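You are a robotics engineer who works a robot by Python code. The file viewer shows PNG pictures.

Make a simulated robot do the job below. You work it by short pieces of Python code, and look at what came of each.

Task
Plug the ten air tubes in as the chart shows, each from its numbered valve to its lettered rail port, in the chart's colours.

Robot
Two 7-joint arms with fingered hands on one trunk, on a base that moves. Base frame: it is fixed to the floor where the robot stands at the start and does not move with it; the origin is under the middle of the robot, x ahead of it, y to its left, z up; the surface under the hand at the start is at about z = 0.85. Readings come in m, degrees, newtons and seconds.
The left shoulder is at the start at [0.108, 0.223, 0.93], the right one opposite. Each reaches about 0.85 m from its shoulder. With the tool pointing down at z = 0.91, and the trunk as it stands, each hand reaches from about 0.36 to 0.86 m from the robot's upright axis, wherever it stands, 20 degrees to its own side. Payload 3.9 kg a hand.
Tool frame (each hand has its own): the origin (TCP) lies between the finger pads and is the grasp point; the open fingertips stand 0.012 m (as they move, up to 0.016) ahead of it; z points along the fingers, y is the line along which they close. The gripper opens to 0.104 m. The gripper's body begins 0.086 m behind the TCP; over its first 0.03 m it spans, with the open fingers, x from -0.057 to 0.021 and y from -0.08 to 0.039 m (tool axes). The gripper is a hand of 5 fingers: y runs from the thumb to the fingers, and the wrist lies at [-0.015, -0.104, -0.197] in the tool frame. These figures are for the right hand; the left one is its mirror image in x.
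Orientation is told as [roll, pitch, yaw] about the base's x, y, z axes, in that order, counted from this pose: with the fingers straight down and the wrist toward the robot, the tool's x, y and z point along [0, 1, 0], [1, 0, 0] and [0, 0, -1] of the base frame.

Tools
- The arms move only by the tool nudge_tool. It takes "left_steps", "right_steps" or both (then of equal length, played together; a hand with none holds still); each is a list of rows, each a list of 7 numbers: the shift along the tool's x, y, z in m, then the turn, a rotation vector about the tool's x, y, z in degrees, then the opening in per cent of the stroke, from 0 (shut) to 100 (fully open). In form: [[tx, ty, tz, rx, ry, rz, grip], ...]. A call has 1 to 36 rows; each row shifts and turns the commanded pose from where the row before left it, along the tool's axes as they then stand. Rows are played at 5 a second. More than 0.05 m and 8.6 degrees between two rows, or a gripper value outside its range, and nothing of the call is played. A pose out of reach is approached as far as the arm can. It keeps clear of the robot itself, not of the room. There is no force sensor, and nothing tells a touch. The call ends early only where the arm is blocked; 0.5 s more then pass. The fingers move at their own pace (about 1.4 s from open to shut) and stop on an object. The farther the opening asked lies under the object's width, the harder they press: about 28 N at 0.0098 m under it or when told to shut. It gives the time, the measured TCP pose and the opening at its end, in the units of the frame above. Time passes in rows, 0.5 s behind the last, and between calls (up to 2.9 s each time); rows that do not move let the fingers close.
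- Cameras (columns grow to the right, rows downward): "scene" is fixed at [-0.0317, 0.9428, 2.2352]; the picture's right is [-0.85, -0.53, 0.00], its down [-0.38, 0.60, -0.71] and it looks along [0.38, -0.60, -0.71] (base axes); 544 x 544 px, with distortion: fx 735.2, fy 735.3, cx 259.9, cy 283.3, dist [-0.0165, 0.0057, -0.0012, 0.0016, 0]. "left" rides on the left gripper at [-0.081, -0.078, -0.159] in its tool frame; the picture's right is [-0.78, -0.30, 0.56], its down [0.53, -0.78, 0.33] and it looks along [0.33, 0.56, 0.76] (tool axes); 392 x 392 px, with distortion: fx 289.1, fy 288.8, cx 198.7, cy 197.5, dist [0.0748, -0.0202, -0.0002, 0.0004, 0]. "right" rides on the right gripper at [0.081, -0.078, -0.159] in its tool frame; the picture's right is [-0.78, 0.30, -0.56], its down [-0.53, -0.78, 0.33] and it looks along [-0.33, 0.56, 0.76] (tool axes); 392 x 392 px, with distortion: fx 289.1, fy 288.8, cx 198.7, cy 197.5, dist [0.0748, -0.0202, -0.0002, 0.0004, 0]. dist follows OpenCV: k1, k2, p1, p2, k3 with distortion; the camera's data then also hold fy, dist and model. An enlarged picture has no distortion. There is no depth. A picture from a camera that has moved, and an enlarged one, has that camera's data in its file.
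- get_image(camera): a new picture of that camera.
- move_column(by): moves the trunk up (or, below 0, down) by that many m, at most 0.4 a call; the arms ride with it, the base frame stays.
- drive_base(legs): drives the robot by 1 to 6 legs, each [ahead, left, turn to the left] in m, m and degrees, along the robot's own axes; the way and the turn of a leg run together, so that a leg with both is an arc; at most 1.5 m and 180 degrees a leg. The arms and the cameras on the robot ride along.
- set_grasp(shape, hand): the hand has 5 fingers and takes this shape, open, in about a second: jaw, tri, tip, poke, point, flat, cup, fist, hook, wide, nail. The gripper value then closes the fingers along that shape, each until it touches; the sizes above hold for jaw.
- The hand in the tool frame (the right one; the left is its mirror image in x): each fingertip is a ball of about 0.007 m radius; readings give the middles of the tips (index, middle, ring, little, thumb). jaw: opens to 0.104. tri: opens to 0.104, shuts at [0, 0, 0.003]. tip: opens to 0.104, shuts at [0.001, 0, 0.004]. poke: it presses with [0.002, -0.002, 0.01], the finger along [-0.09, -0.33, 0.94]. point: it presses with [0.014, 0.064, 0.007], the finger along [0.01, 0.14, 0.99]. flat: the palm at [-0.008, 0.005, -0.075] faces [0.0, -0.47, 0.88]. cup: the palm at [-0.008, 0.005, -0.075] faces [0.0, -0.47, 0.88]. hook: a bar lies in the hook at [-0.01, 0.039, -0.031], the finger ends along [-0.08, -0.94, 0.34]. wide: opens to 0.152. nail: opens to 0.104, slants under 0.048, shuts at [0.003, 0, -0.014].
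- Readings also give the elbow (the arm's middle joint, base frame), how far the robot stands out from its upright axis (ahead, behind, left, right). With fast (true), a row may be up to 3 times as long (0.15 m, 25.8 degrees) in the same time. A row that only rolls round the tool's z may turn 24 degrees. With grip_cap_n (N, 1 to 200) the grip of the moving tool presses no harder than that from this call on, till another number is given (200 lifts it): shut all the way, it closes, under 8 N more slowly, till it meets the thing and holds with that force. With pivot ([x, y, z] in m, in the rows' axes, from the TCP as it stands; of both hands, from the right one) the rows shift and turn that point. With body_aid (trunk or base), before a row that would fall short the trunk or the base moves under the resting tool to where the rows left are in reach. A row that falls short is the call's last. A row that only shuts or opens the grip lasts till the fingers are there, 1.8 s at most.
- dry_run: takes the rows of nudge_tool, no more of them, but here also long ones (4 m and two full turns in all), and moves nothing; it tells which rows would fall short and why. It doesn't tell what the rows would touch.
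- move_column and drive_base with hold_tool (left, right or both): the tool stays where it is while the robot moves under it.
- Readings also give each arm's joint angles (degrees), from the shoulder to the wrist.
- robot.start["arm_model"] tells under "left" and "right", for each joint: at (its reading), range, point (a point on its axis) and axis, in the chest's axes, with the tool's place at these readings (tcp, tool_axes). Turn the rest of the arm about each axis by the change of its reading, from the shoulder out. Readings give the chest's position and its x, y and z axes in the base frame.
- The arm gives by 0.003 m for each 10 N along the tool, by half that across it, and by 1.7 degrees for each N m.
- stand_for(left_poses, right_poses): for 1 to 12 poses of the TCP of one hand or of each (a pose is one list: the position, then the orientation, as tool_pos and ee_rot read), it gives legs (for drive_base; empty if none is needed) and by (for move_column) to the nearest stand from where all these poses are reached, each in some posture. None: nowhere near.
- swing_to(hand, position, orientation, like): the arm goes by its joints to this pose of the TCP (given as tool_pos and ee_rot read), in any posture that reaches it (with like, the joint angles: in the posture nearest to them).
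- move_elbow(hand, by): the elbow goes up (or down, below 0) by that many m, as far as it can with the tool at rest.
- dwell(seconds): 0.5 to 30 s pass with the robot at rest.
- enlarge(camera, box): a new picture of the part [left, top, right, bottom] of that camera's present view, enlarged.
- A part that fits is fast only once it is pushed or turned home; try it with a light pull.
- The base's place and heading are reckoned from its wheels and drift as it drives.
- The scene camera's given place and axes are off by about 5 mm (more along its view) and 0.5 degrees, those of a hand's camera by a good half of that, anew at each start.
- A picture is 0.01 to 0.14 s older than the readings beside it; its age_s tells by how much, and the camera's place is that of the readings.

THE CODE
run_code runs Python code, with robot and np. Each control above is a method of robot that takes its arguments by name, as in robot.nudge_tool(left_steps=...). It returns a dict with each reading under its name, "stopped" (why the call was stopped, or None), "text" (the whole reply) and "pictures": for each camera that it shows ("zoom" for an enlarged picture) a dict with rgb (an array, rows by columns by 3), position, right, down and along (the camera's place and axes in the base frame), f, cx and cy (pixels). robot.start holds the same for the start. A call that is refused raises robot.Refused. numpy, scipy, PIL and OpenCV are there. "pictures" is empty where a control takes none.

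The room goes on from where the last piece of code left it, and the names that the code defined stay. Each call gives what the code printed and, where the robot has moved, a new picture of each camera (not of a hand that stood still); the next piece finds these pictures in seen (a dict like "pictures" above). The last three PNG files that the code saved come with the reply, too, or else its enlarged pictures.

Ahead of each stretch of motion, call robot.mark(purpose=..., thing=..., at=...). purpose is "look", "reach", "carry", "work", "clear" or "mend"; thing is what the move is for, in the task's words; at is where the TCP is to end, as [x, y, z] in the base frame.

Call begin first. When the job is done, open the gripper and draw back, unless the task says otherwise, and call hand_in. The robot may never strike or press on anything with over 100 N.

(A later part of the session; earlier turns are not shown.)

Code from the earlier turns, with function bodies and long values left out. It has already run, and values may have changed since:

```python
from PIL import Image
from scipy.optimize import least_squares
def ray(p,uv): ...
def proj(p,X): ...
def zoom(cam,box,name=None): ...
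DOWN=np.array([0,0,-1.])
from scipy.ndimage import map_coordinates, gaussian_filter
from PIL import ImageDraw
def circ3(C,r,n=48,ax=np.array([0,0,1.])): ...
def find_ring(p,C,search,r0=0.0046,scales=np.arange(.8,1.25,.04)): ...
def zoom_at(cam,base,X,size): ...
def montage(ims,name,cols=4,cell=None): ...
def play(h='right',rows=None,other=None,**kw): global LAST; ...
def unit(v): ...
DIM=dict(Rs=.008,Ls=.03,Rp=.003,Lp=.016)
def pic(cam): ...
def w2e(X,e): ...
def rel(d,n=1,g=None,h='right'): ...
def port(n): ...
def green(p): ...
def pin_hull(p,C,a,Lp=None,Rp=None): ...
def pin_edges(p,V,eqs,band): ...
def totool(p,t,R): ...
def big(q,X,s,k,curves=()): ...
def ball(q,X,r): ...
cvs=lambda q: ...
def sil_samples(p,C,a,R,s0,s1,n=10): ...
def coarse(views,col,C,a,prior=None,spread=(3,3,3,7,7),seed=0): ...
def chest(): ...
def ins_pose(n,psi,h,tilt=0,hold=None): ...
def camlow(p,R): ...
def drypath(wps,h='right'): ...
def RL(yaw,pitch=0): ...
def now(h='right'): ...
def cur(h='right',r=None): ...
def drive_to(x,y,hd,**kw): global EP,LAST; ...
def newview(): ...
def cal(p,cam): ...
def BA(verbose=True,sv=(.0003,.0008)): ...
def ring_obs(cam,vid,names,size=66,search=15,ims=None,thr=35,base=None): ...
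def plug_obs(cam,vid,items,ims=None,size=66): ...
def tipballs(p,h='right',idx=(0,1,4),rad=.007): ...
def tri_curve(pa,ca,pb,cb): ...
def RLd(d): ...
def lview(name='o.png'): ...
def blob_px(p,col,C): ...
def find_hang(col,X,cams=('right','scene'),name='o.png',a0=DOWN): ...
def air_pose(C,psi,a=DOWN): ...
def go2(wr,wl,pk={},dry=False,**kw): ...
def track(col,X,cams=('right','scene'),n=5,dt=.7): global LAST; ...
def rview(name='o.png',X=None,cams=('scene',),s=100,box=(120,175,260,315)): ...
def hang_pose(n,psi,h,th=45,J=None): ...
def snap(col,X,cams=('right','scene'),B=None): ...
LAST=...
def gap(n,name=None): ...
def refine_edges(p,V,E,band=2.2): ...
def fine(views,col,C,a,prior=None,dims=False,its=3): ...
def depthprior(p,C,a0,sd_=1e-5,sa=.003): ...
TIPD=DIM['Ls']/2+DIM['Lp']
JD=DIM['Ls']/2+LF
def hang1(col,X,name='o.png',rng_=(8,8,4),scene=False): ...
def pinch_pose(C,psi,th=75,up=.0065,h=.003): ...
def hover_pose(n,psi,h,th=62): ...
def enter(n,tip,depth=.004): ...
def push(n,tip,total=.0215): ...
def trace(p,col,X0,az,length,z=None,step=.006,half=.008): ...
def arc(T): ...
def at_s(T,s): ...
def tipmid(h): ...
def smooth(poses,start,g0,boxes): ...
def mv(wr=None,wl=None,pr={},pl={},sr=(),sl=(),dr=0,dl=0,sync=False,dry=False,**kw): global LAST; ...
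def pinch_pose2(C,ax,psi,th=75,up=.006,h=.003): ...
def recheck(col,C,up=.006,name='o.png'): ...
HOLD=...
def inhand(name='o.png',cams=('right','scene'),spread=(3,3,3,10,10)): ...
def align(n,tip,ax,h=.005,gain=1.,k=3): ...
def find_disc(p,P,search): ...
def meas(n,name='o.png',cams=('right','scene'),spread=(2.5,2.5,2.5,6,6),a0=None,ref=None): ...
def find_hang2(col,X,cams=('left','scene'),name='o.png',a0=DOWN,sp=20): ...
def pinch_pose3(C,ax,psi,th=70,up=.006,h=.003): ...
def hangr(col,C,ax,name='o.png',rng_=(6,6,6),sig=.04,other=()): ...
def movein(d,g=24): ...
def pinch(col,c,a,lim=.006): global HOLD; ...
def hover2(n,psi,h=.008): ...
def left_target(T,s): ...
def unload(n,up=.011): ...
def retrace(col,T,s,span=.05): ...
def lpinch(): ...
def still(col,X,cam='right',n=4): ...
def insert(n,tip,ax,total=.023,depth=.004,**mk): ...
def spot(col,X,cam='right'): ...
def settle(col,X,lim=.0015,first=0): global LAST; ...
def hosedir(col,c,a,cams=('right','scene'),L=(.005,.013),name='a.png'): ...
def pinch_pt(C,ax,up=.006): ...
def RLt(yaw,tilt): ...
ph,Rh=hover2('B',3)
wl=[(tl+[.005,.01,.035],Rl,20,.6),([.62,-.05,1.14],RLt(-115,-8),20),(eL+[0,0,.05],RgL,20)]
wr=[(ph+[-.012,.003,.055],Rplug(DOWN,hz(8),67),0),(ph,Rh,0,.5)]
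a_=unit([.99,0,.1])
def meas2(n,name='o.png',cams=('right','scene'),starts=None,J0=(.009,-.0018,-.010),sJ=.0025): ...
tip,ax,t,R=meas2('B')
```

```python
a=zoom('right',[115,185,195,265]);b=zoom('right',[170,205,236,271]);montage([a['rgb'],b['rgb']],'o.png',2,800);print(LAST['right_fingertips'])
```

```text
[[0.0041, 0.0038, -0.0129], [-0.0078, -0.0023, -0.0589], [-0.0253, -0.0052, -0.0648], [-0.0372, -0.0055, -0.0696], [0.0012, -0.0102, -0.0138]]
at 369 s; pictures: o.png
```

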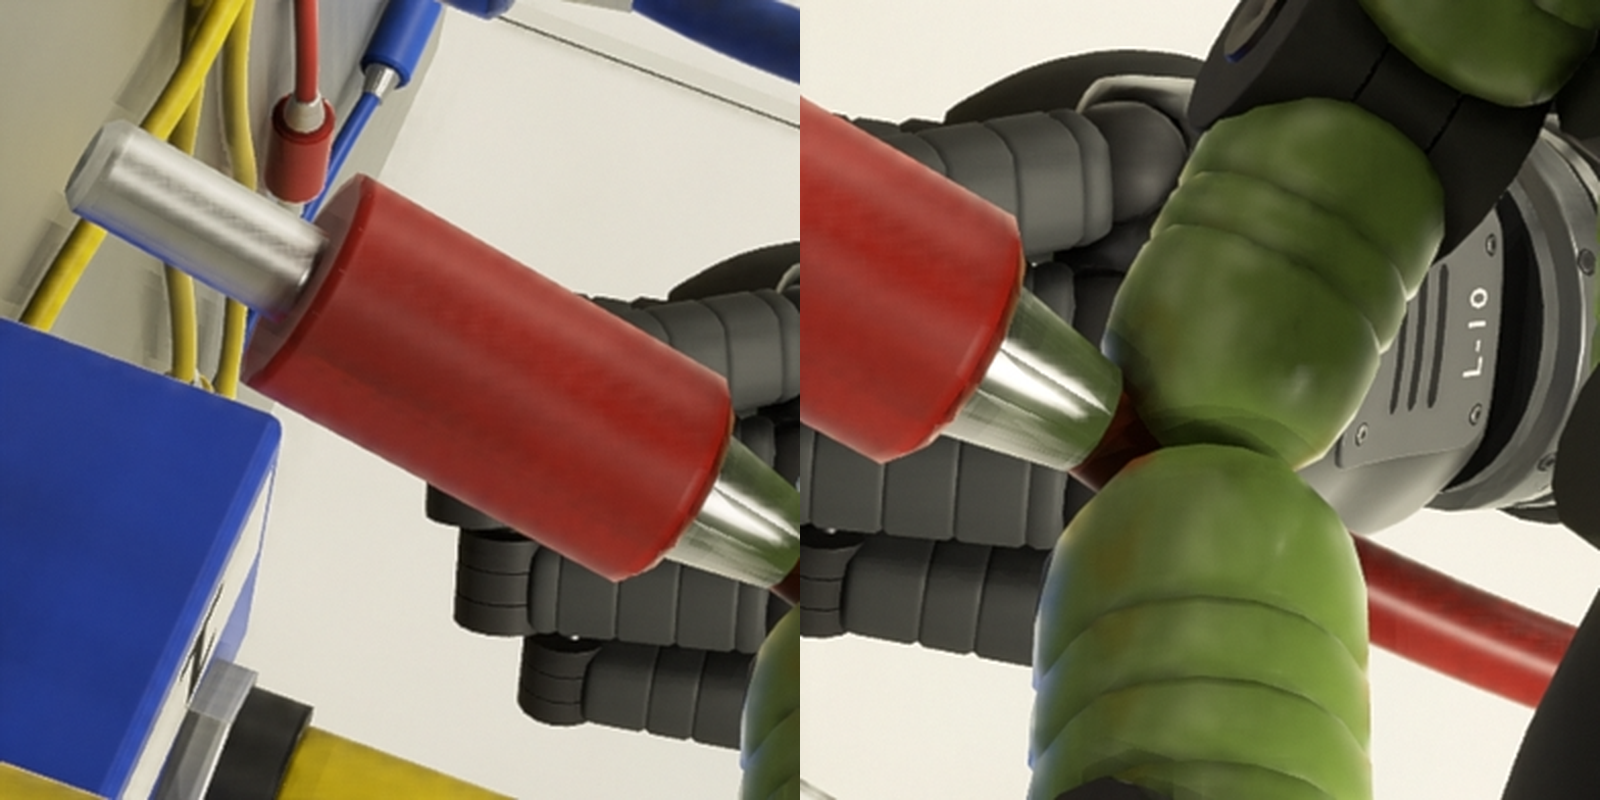

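```python
pr_=cal(pic('right'),'right');t,R=now()
def onplane(uv,x):
    o,d=ray(pr_,uv);o=R.T@(o-t);d=R.T@d;s=(x-o[0])/d[0];return o+d*s
z=zoom('right',[160,150,280,350] if False else [140,160,320,340]);zc=cal(z,'right')
G=[]
for y in np.arange(-.07,.051,.01):G.append(proj(zc,[t+R@np.array([.003,y,zz]) for zz in np.arange(-.08,.001,.001)]))
for zz in np.arange(-.08,.001,.01):G.append(proj(zc,[t+R@np.array([.003,y,zz]) for y in np.arange(-.07,.051,.001)]))
im=Image.fromarray(zc['rgb']).resize((1176,1176),Image.LANCZOS);im=Image.fromarray((255*(np.asarray(im)/255.)**.6).astype(np.uint8));d=ImageDraw.Draw(im)
for g in G:d.line([tuple(x) for x in (g+.5)*3],fill=(255,0,255),width=1)
for y in np.arange(-.07,.051,.01):u=(proj(zc,t+R@np.array([.003,y,0]))+.5)*3;d.text(tuple(u),f'y{y*1e3:.0f}',fill=(255,255,0))
for zz in np.arange(-.08,.001,.01):u=(proj(zc,t+R@np.array([.003,0,zz]))+.5)*3;d.text(tuple(u),f'z{zz*1e3:.0f}',fill=(0,255,255))
im.save('o.png')
for n in 'ABC':print(n,(R.T@(port(n)+[0,0,.0352]-t)*1e3).round(1))
```

```text
A [28.4 36.5 -0.7]
B [28.3 -1.4 -3.9]
C [ 28.2 -39.3  -7.1]
at 369 s; pictures: o.png
```

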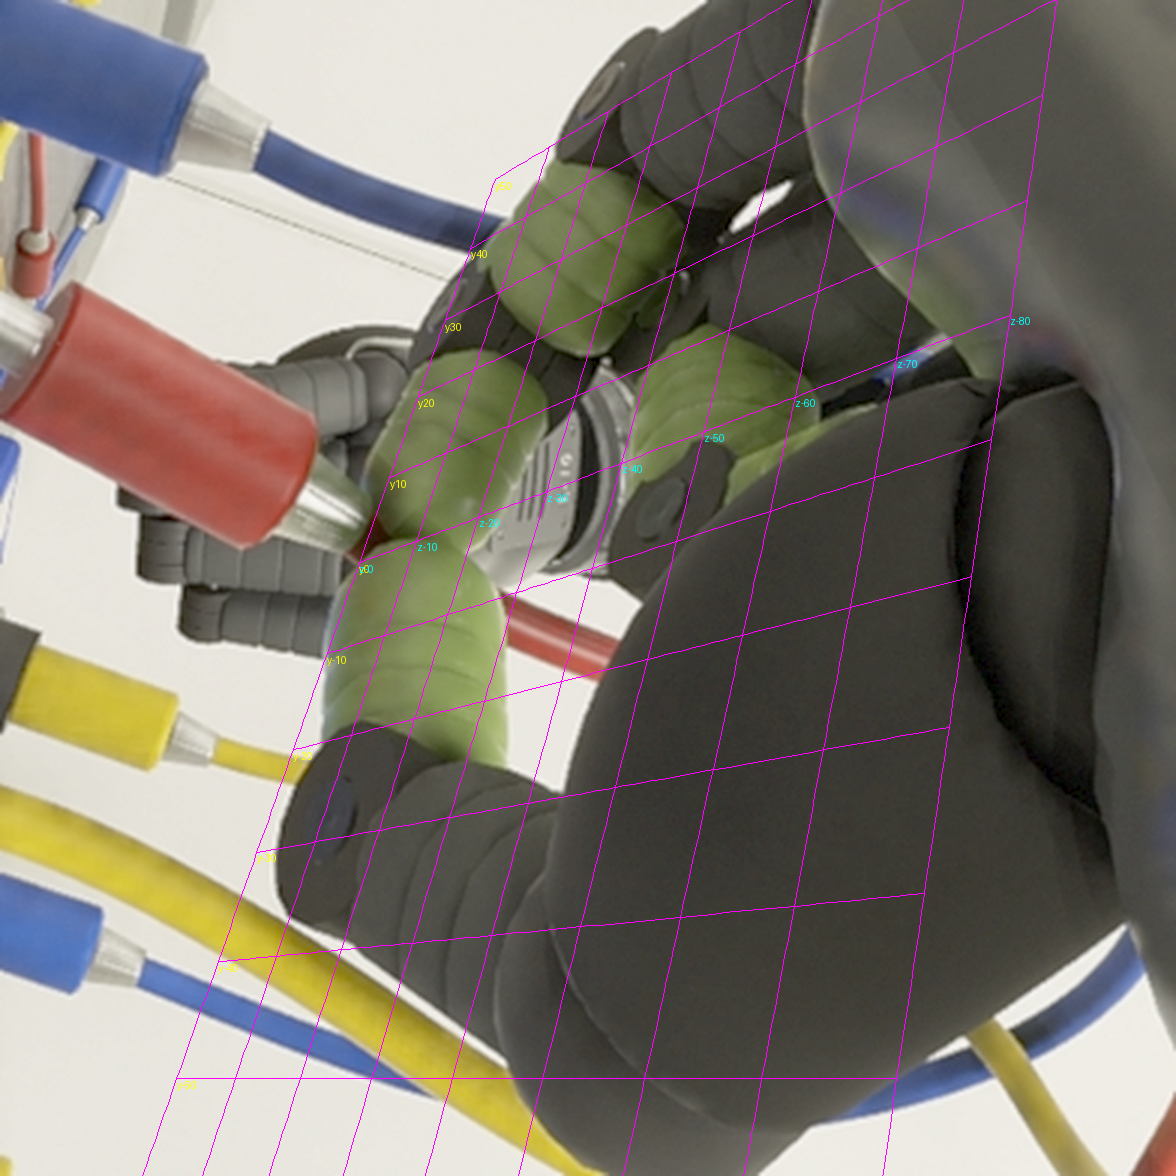

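```python
align('B',tip,ax,h=.008,gain=.6,k=4)
tip,ax,t,R=meas2('B',starts=(-.15,.1),J0=(.009,-.0035,-.0145))
```

```text
t 370.6 stop None | [0.4647, -0.1392, 0.9629] [-75.1, 0.4, 93.2] open 0.0001 q [81.9, 29.1, -126.2, 128.8, -39.1, -49.6, 31.2] elb [0.2716, -0.5279, 1.1662] chest [0.0768, -0.0738, 1.2226]
-0.15 tip [-2.2 -0.1  7.2] lean [-6.7  1.4] J [  8.9  -5.4 -16.4] [(91, 65)] 0.32
0.1 tip [-2.1 -0.1  7.2] lean [-6.7  1.4] J [  8.9  -5.4 -16.3] [(91, 64)] 0.33
tip-port mm [-1.93  0.05  7.22] lean deg [-6.   1.7] J [  9.   -5.6 -16.7] a [0.99 0.04 0.16] [(None, 9), ([0.03, 0.02], 38)] [(90, 64), (0, 6)] 0.34
at 371 s; pictures: scene, right, o.png
```

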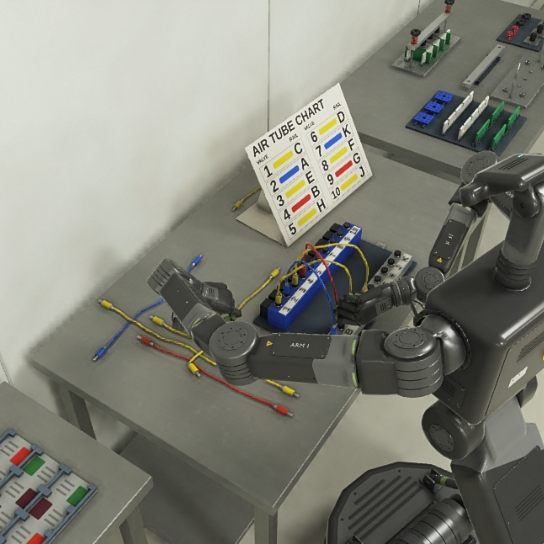

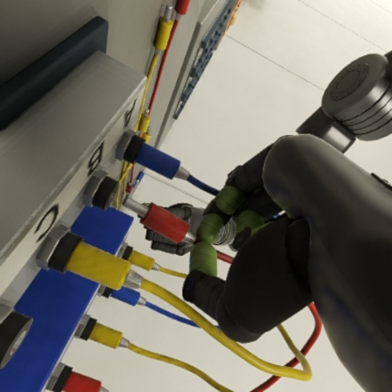

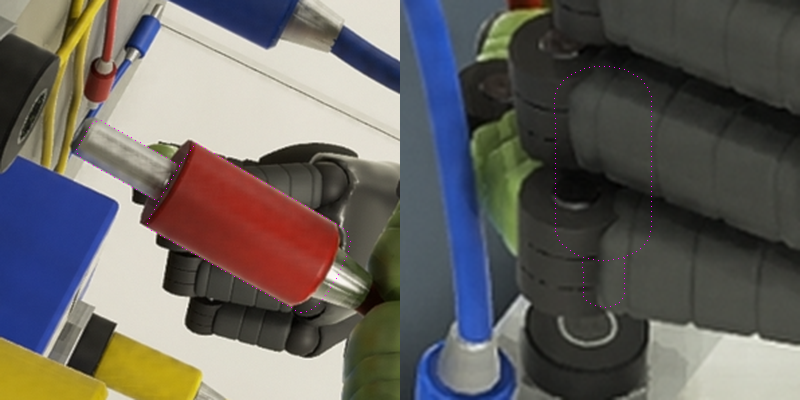

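```python
P=port('B');B=cal(pic('right'),'right');p=cal(zoom_at('right',B,P+[0,0,.005],66),'right');px=p['f']/((P-p['position'])@p['along'])/1e3
uv,s,scv,E=find_ring(p,P,3*px,r0=.0039,scales=[1.]);print((uv-proj(p,P))/px,s,scv,'view dir',unit(P-p['position']),np.linalg.norm(P-p['position']))
im=Image.fromarray(p['rgb']).resize((980,980),Image.LANCZOS);im=Image.fromarray((255*(np.asarray(im)/255.)**.7).astype(np.uint8));d=ImageDraw.Draw(im)
for C_,col in ((circ3(P,.0039,60),(255,0,0)),(circ3(P,.009,90),(255,0,0)),(circ3(tip,.0029,40,ax),(255,0,255)),(np.array([tip+[0,0,-k*.0005] for k in range(15)]),(0,255,255))):
    for u in (proj(p,C_)+.5)*2.5:d.ellipse([u[0]-1,u[1]-1,u[0]+1,u[1]+1],fill=col)
im.save('o.png')
```

```text
[-0.1876 -0.5494] 1.0393934108027376 21.64777133877759 view dir [ 0.8574  0.4959 -0.1378] 0.16906583336392123
at 371 s; pictures: o.png
```

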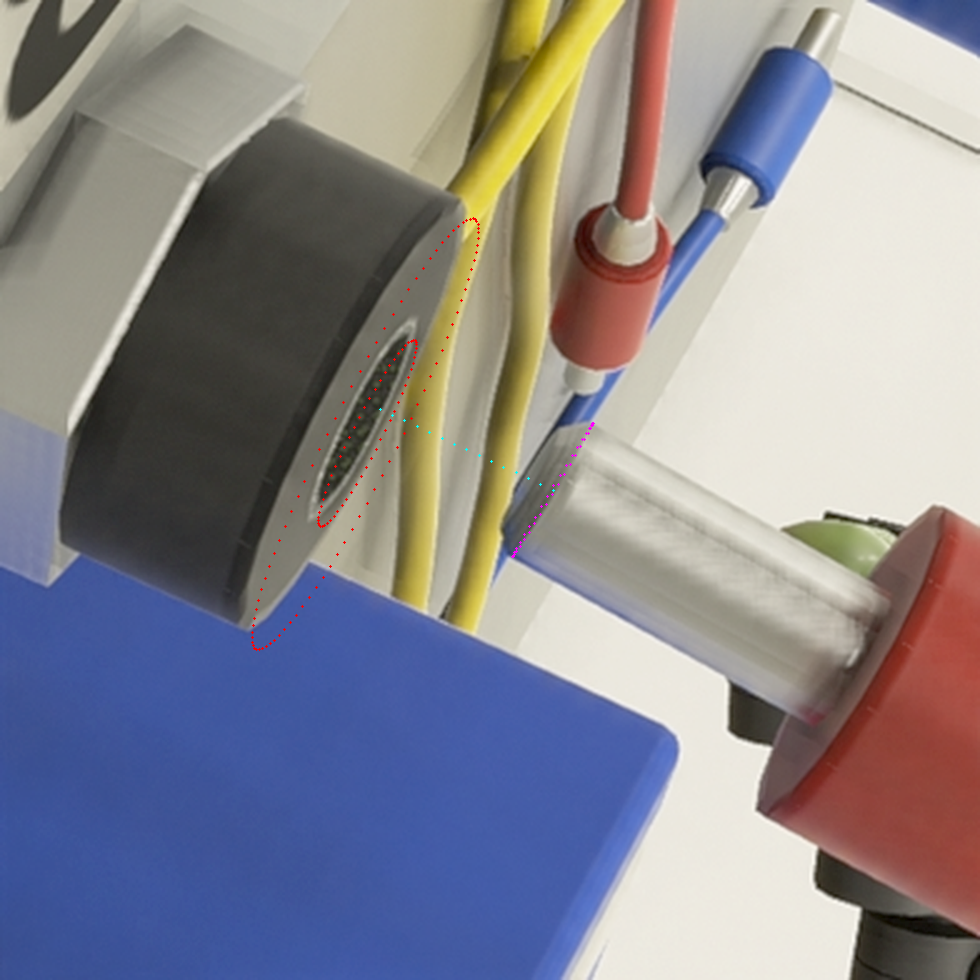

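```python
t,R=now();Jw=t+R@np.array([.008,-.0015,-.0105]);a=unit(tip-Jw);print(np.degrees(a[:2]))
p=cal(zoom_at('right',B,Jw+a*.028,110),'right')
c,a,inf=fine([p],'r',Jw+a*JD,a,its=5);print(((c+a*TIPD-P)*1e3).round(1),np.degrees(a[:2]).round(1),(R.T@(c-a*JD-t)*1e3).round(1),inf['n'],inf['med']);montage(inf['ims'],'o.png',1,800)
```

```text
[-12.9834  -3.4422]
[-5.9 -2.3  8.1] [-19.8  -6.1] [ 9.  -1.7 -8.5] [(104, 59)] 0.52
at 371 s; pictures: o.png
```

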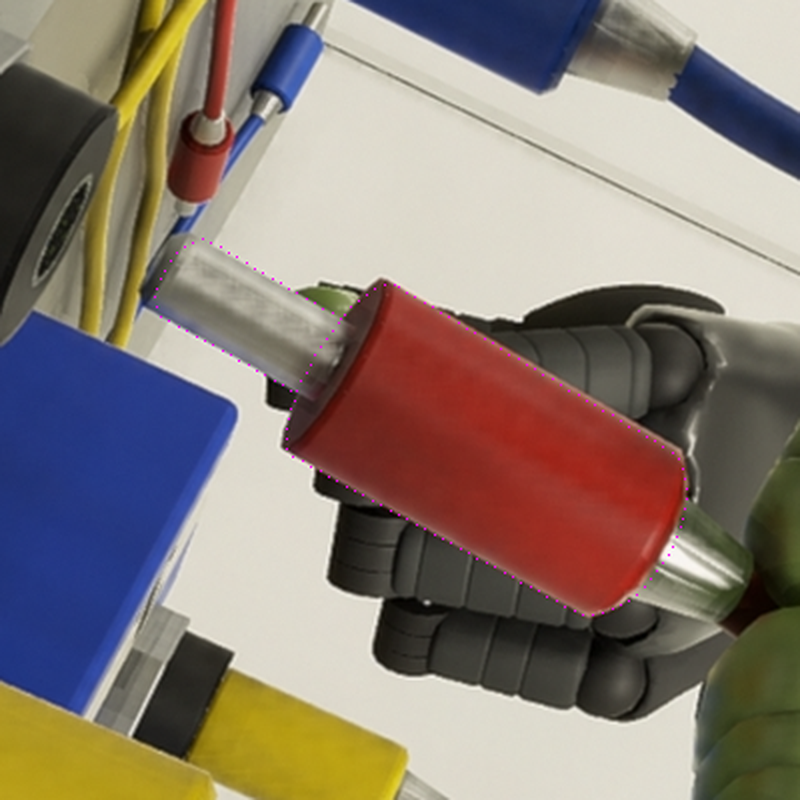

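```python
p=cal(zoom_at('right',B,c+a*.008,76),'right')
def fitrim(p,col,c,a,its=6,prior=None,show_=None):
    """sleeve + pin outline plus the sleeve's near lower rim, edges by colour gradient"""
    I=np.stack([gaussian_filter(np.log(np.asarray(p['rgb'])[...,k].astype(float)+20),.7) for k in range(3)]);gm=green(p)
    u=unit(np.cross(a,[.3,.5,.8]));v=np.cross(a,u);w=np.zeros(5);Pw=lambda w:(c+w[:3]/1e3,unit(a+np.radians(w[3])*u+np.radians(w[4])*v))
    Rs,Ls,Rp,Lp=DIM['Rs'],DIM['Ls'],DIM['Rp'],DIM['Lp']
    def model(w,sg):
        C,ax=Pw(w);d=C-p['position'];dp=d-ax*(d@ax);D=np.linalg.norm(dp);e2=dp/D;e1=np.cross(ax,e2);X=[];Nn=[];W=[]
        for r,ss,wt in((Rs,np.linspace(-Ls/2+.002,Ls/2-.001,22),1),(Rp,np.linspace(Ls/2+.003,Ls/2+Lp-.0015,8),.5)):
            for s in(1,-1):
                n=s*e1*np.sqrt(1-(r/D)**2)-e2*r/D;X.append(C+np.outer(ss,ax)+r*n);Nn.append(np.tile(n,(len(ss),1)));W+=[wt]*len(ss)
        ph=np.linspace(.35,np.pi-.35,16);ring=lambda s,r,o,ph:(C+ax*s+r*(np.outer(np.cos(ph),e1)+o*np.outer(np.sin(ph),e2)))
        ph2=np.r_[np.linspace(.3,.95,6),np.pi-np.linspace(.3,.95,6)]
        X.append(ring(Ls/2,Rs-.0001,-1,ph if sg else ph));Nn.append(np.tile(ax,(16,1)));W+=[1]*16
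        if sg:X.append(ring(Ls/2,Rs-.0001,1,ph2));Nn.append(np.tile(ax,(12,1)));W+=[1]*12
        X=np.concatenate(X);Nn=np.concatenate(Nn);U=proj(p,X);N=proj(p,X+Nn*1e-4)-U;return U,N/np.linalg.norm(N,axis=1)[:,None],np.array(W)
    for it in range(its):
        C,ax=Pw(w);sg=(C+ax*Ls/2-p['position'])@ax<-.004;U,N,W=model(w,sg);band=[9,6,4,3,2.5,2.5][min(it,5)];tt=np.arange(-band,band+.01,.25)
        Q=U[:,None]+tt[None,:,None]*N[:,None];f=lambda Q:np.stack([map_coordinates(ch,[Q[...,1],Q[...,0]],order=1,mode='nearest') for ch in I])
        g=np.linalg.norm(f(Q+N[:,None]*1.)-f(Q-N[:,None]*1.),axis=0);i=(g*np.exp(-.5*(tt/band/1.3)**2)).argmax(1);k=np.arange(len(U));ww=np.clip(g-.6*g[k,i][:,None],0,None)*(np.abs(tt-tt[i][:,None])<2);E=U+N*((ww*tt).sum(1)/ww.sum(1))[:,None];W=W*(g[k,i]>.05)
        def r(w):
            U2=model(w,sg)[0];x=((U2-E)*N).sum(1)*W;return np.r_[x,w/40] if prior is None else np.r_[x,w/40,prior(*Pw(w))]
        res=least_squares(r,w,loss='cauchy',f_scale=1.,x_scale=1.,diff_step=None);w=res.x
    C,ax=Pw(w);U,N,W=model(w,sg)
    if show_:
        im=Image.fromarray(p['rgb']).resize((980,980),Image.LANCZOS);d=ImageDraw.Draw(im)
        for X_,cl in((U,(255,0,255)),(E,(0,255,0))):
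            for x in (X_+.5)*980/p['rgb'].shape[0]:d.ellipse([x[0]-1.2,x[1]-1.2,x[0]+1.2,x[1]+1.2],fill=cl)
        im.save(show_)
    return C,ax,round(float(np.median(np.abs(res.fun[:len(U)]))),2)
for a0 in (a,unit([-.185,-.016,-.98])):
    c1,a1,m=fitrim(p,'r',c+(np.array([-.001,-.0006,0]) if a0 is not a else 0),a0,show_='o.png');print(((c1+a1*TIPD-P)*1e3).round(1),np.degrees(a1[:2]).round(1),(R.T@(c1-a1*JD-t)*1e3).round(1),m)
```

```text
[-6.1 -2.4  7.2] [-14.4  -3.5] [  9.5  -3.8 -13.4] 0.31
[-4.5 -1.4  6.7] [-11.   -1.5] [  9.6  -4.4 -14.7] 0.18
at 371 s; pictures: o.png
```

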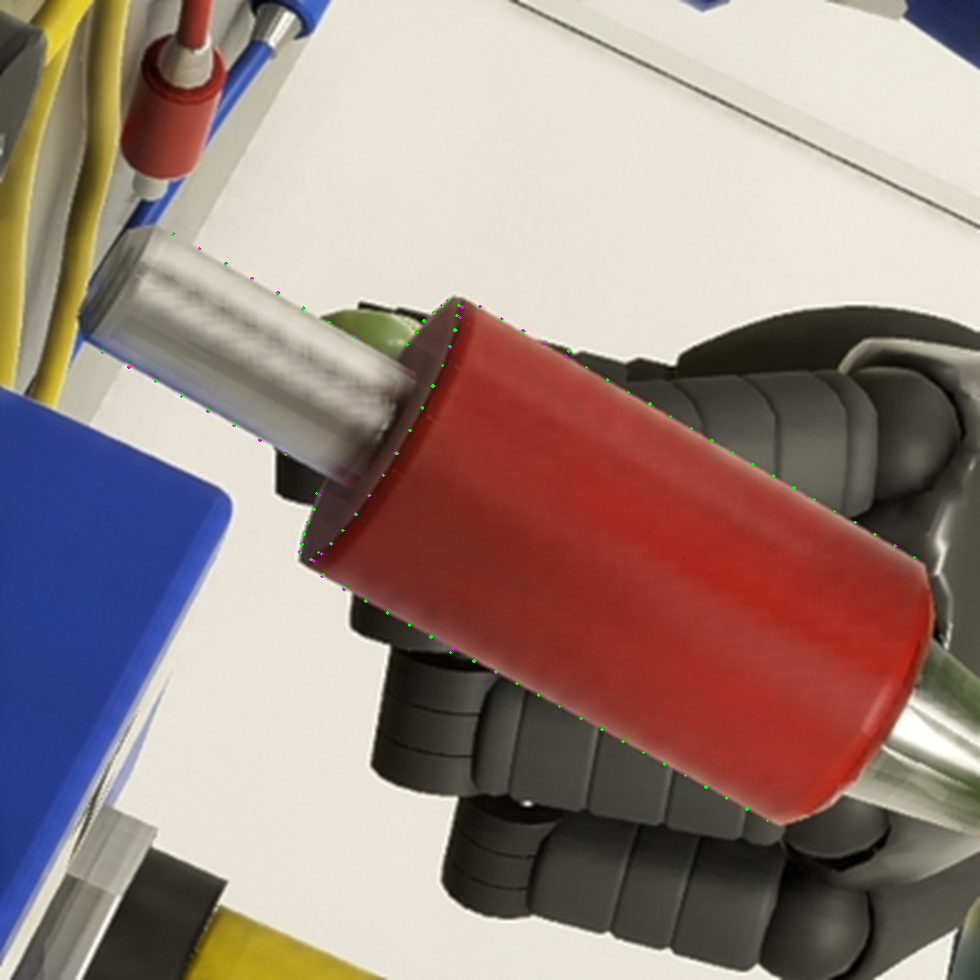

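```python
t,R=now();robot.mark(purpose='work',thing='red tube plug into rail port B',at=[float(x) for x in t+[-.009,-.002,-.021]])
play('right',rel([.0004,-.00065,-.005],2)+rel([0,0,-.005],3))
gap('B','a.png')
```

```text
t 371.8 stop None | [0.4638, -0.1409, 0.9531] [-75.1, 0.4, 93.2] open 0.0001 q [80.4, 29.2, -126.3, 127.6, -40.8, -49.1, 31.6] elb [0.2741, -0.5251, 1.1568] chest [0.0767, -0.0739, 1.2226]
at 372 s; pictures: scene, right, a.png
```

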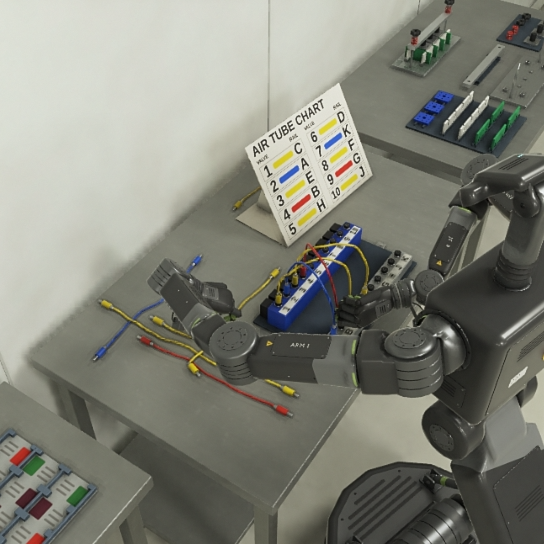

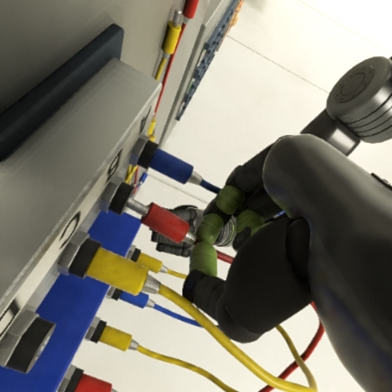

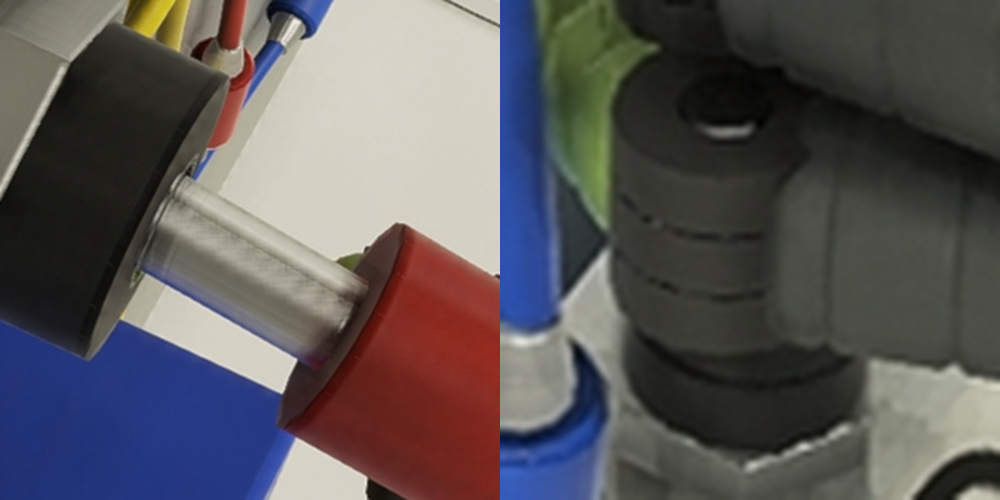

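```python
B=cal(pic('right'),'right');p=zoom_at('right',B,P+[0,0,.002],40);im=Image.fromarray(p['rgb']).resize((900,900),Image.LANCZOS);Image.fromarray((255*(np.asarray(im)/255.)**.7).astype(np.uint8)).save('o.png')
```

```text
at 372 s; pictures: o.png
```

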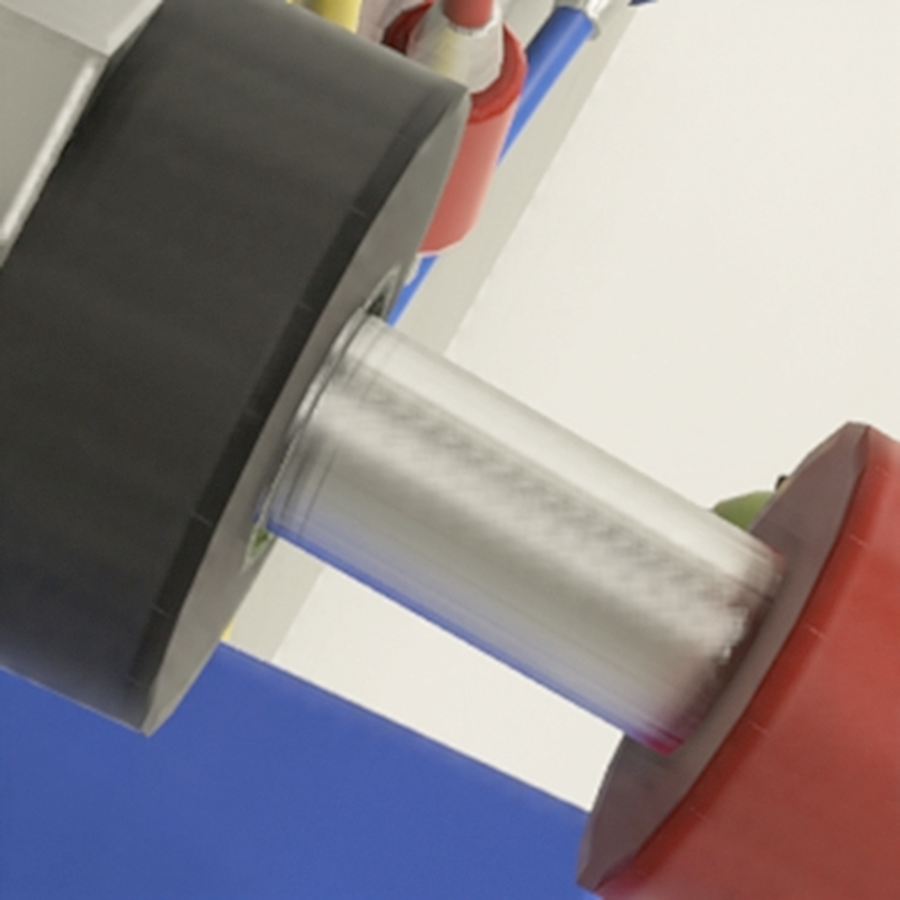

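```python
play('right',rel([-.002,-.0003,-.001],1)+rel([-.0075,-.0011,-.0005],3))
t,R=now();B=cal(pic('right'),'right');c0=P+[0,0,-.004+TIPD];p=cal(zoom_at('right',B,c0-[0,0,.008],80),'right')
c1,a1,m=fitrim(p,'r',c0,DOWN,show_='o.png');print(((c1+a1*TIPD-P)*1e3).round(1),np.degrees(a1[:2]).round(1),(R.T@(c1-a1*JD-t)*1e3).round(1),m);rview('a.png')
```

```text
t 372.9 stop None | [0.4542, -0.1417, 0.9522] [-75.1, 0.4, 93.2] open 0.0001 q [79.6, 29.7, -126.8, 128.9, -41.4, -50.3, 30.6] elb [0.2685, -0.5292, 1.1552] chest [0.0766, -0.0738, 1.2226]
[-5.3 -2.3 -3.1] [-1.1 -1.7] [  9.1  -4.2 -14.8] 0.19
at 373 s; pictures: scene, right, o.png, a.png
```

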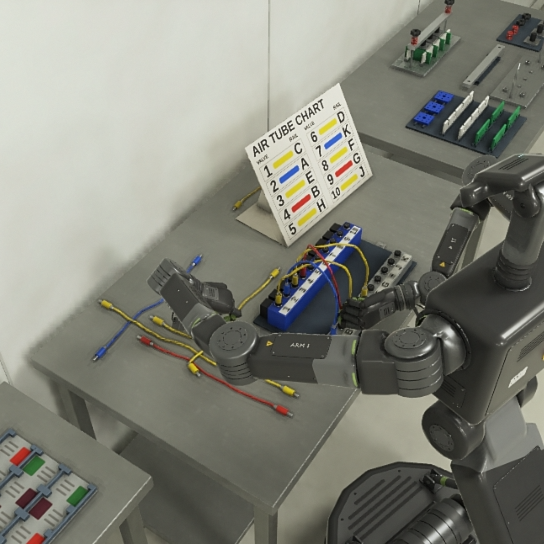

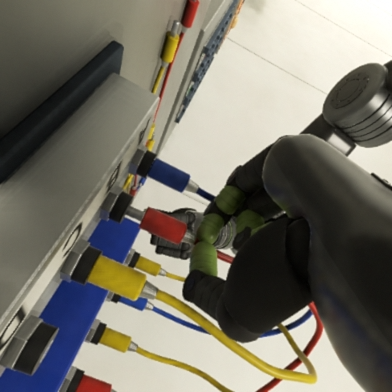

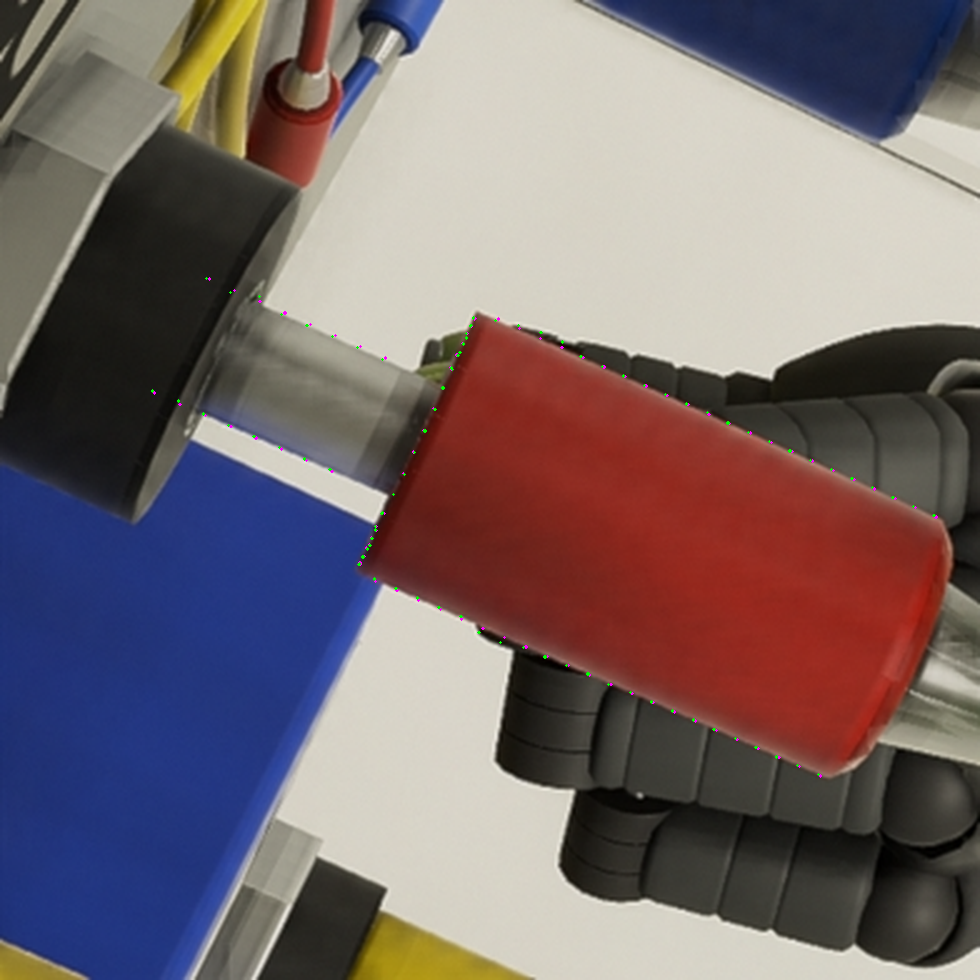

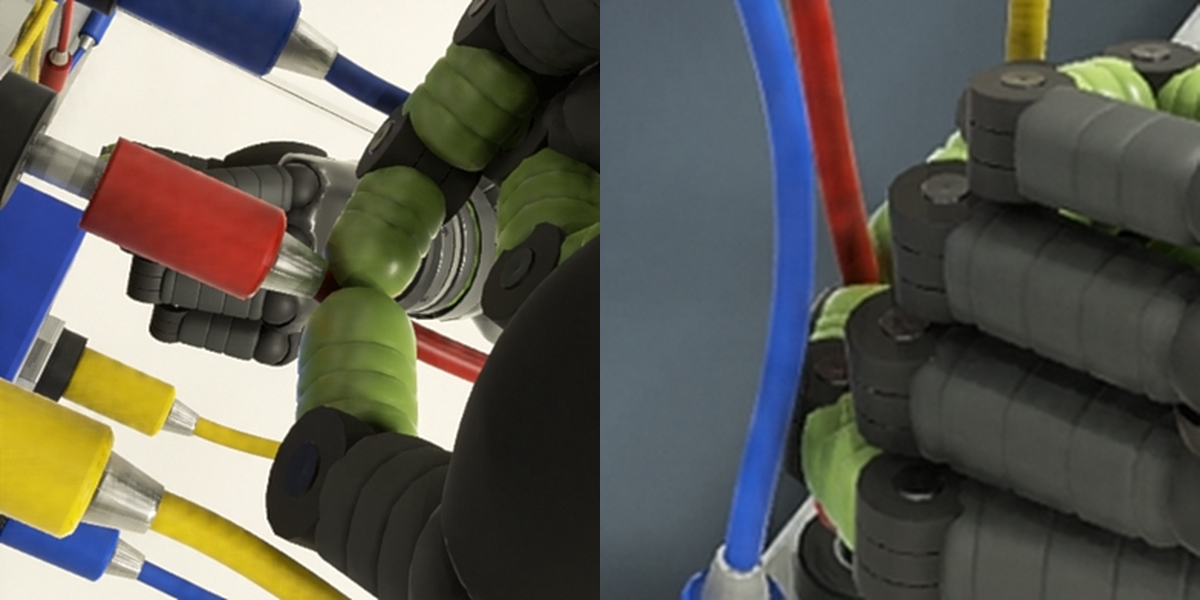

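```python
play('right',rel([-.0003,-.0006,-.003],1)+rel([0,0,-.016],5)+rel([0,0,0],1));gap('B','a.png');rview('o.png')
```

```text
t 374.3 stop None | [0.4542, -0.1428, 0.9395] [-75.4, 0.3, 93.2] open 0.0001 q [75.5, 30.7, -125.1, 126.3, -44.4, -48.3, 30.1] elb [0.2592, -0.5281, 1.1376] chest [0.0739, -0.0734, 1.2244]
at 374 s; pictures: scene, right, a.png, o.png
```

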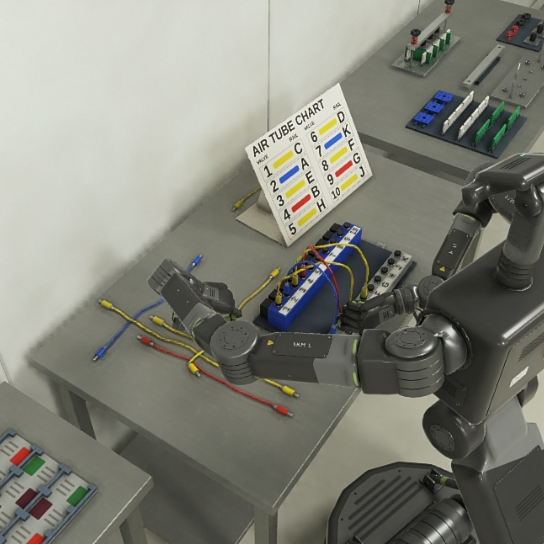

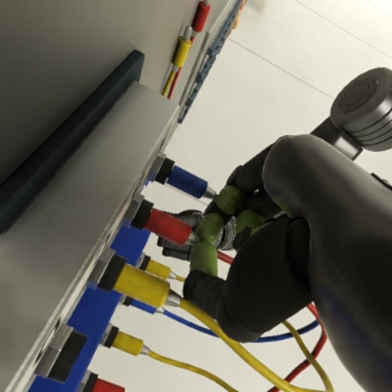

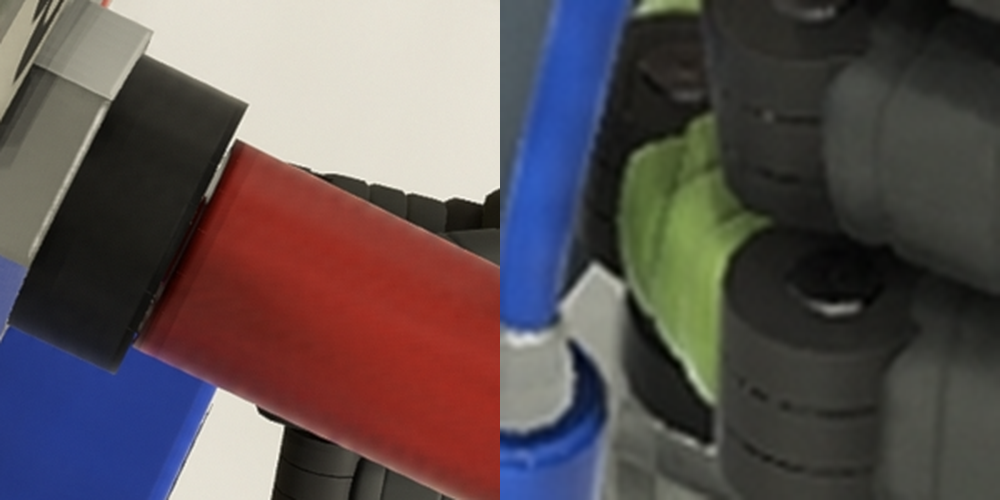

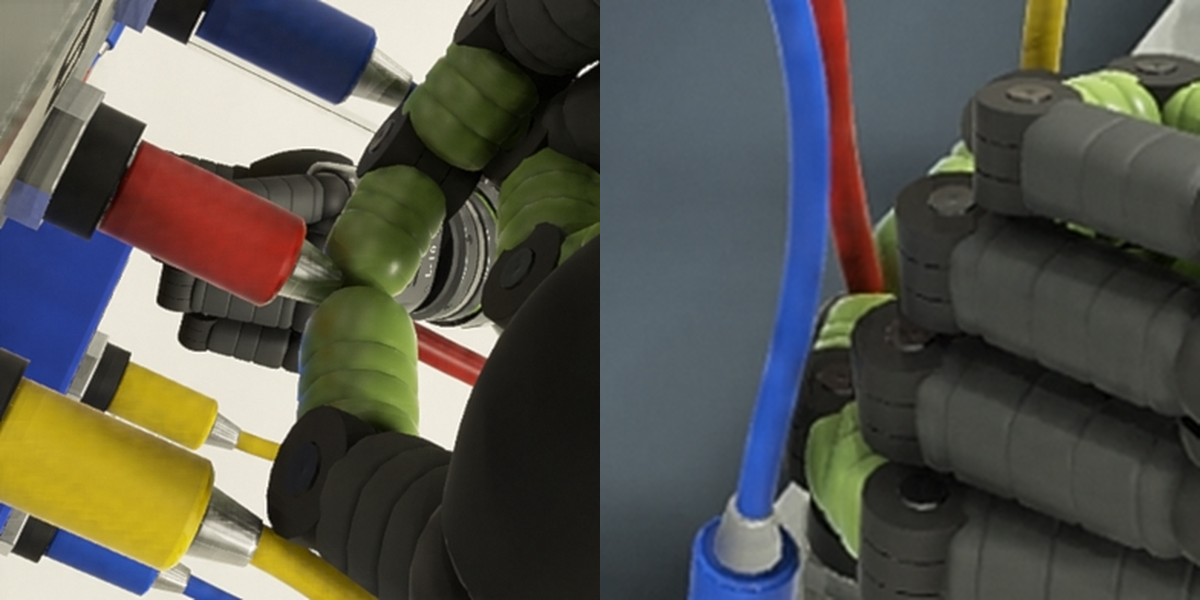

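```python
B=cal(pic('right'),'right');ims=[]
for n in 'ABC':
    P_=port(n);s=int(290*.022/((P_-B['position'])@B['along']));im=Image.fromarray(zoom_at('right',B,P_,s)['rgb']).resize((600,600),Image.LANCZOS);ims.append((255*(np.asarray(im)/255.)**.6).astype(np.uint8))
montage(ims,'o.png',3);print(B['position'])
```

```text
[ 0.2895 -0.2319  0.9028]
at 374 s; pictures: o.png
```

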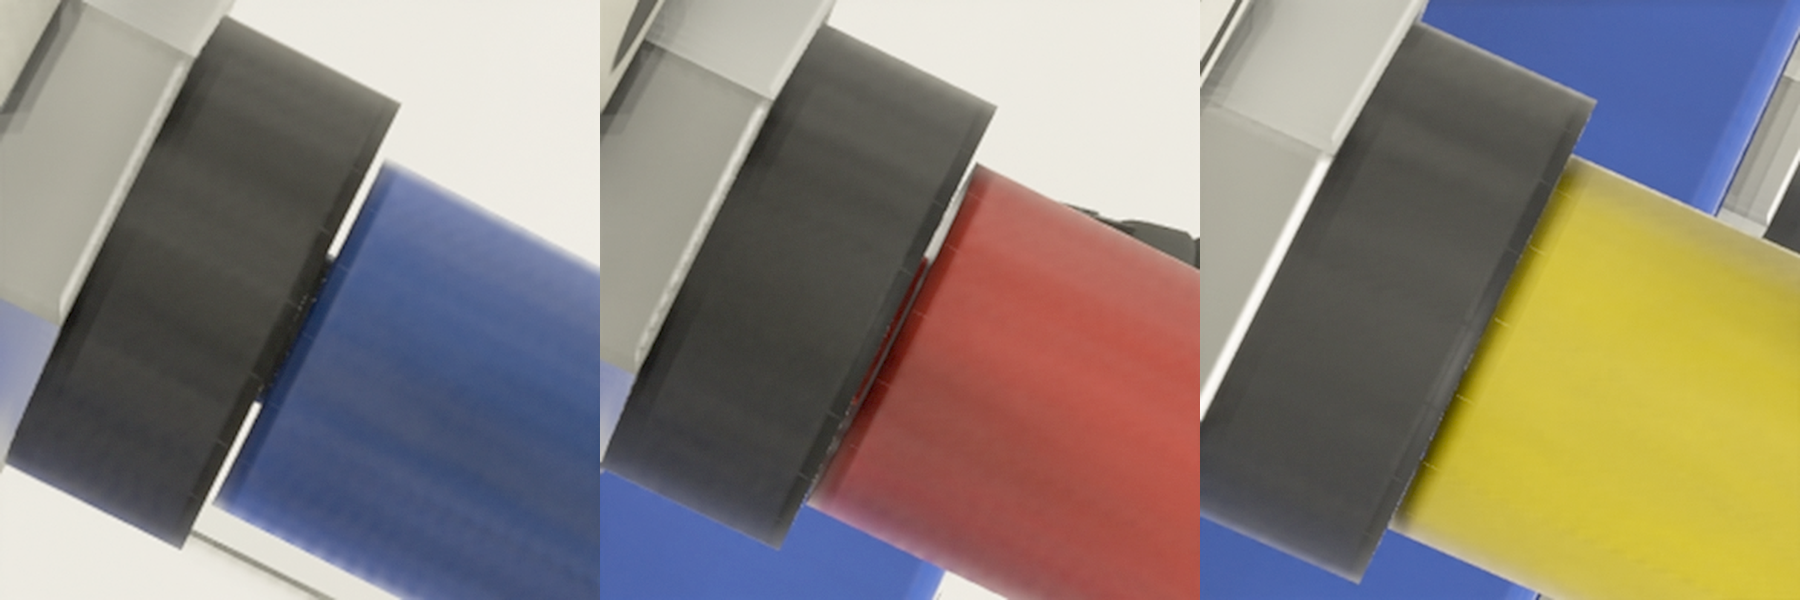

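```python
def edgeview(names,name='o.png',w=.022):
    B=cal(pic('right'),'right');ims=[]
    for n in names:
        P_=port(n);s=max(24,int(290*w/((P_-B['position'])@B['along'])));im=Image.fromarray(zoom_at('right',B,P_,s)['rgb']).resize((600,600),Image.LANCZOS);ims.append((255*(np.asarray(im)/255.)**.6).astype(np.uint8))
    montage(ims,name,3);print(B['position'])
play('right',rel([0,0,-.002],1)+rel([0,0,0],1));edgeview('ABC')
```

```text
t 374.8 stop None | [0.4542, -0.1425, 0.939] [-75.4, 0.3, 93.2] open 0.0001 q [75.4, 30.6, -125.1, 126.2, -44.4, -48.3, 30.0] elb [0.2596, -0.5268, 1.1375] chest [0.0736, -0.0737, 1.2243]
[ 0.2893 -0.2306  0.9014]
at 375 s; pictures: scene, o.png
```

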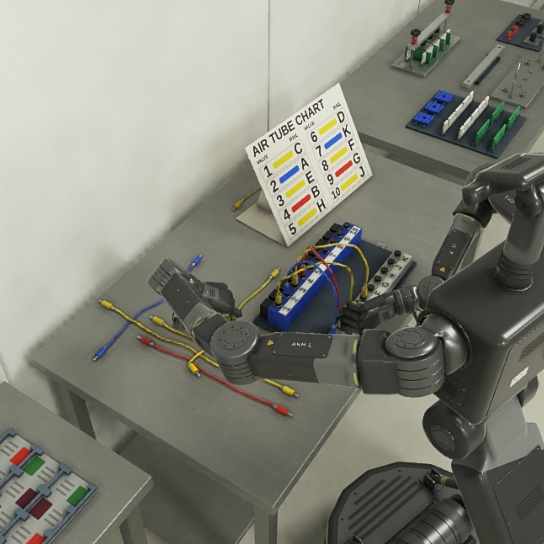

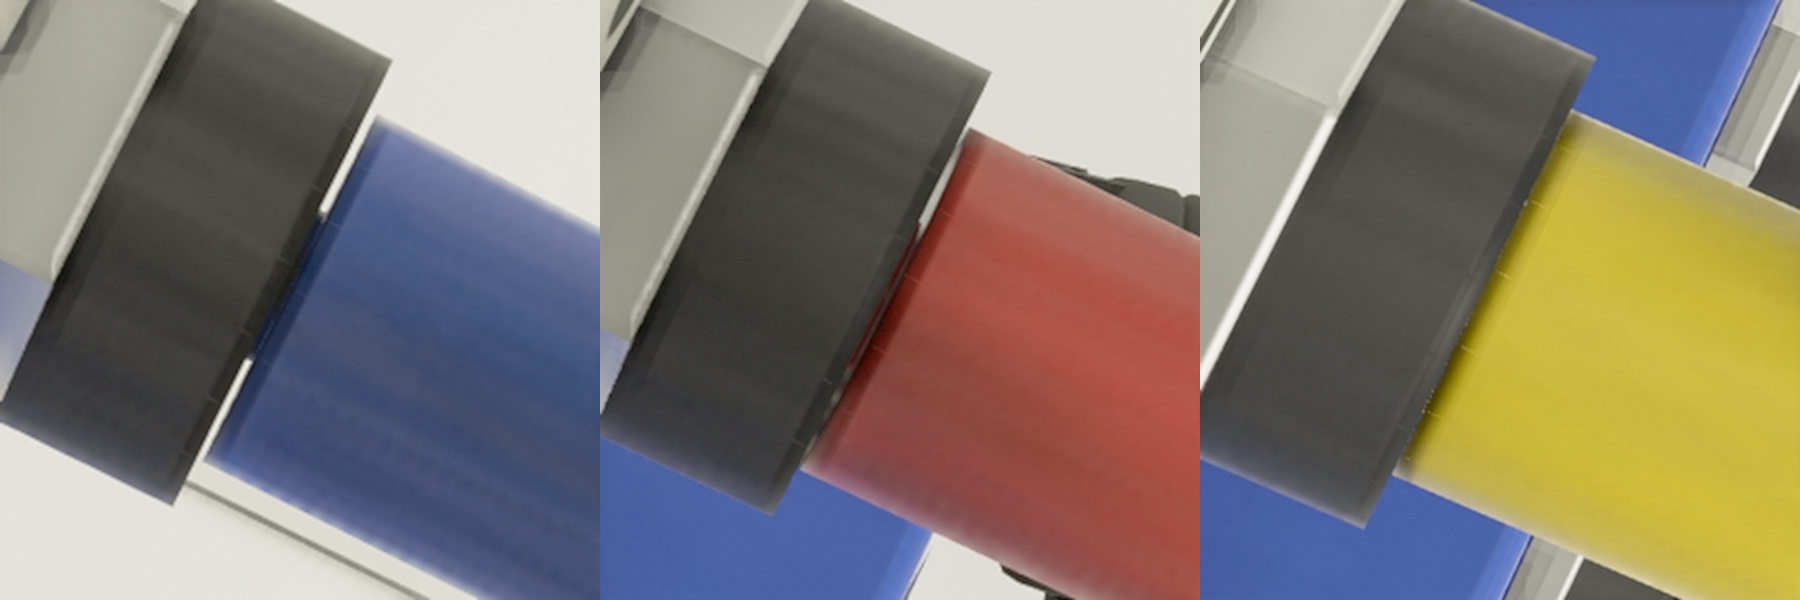

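```python
play('right',rel([0,0,.0125],3)+rel([0,0,0],1));edgeview('ABC');rview('a.png')
```

```text
t 375.7 stop None | [0.4542, -0.1433, 0.9418] [-74.7, 0.3, 93.3] open 0.0001 q [76.1, 31.1, -125.0, 127.2, -43.0, -48.0, 29.5] elb [0.2589, -0.5334, 1.1397] chest [0.0769, -0.0735, 1.2238]
[ 0.2871 -0.2318  0.906 ]
at 376 s; pictures: scene, right, o.png, a.png
```

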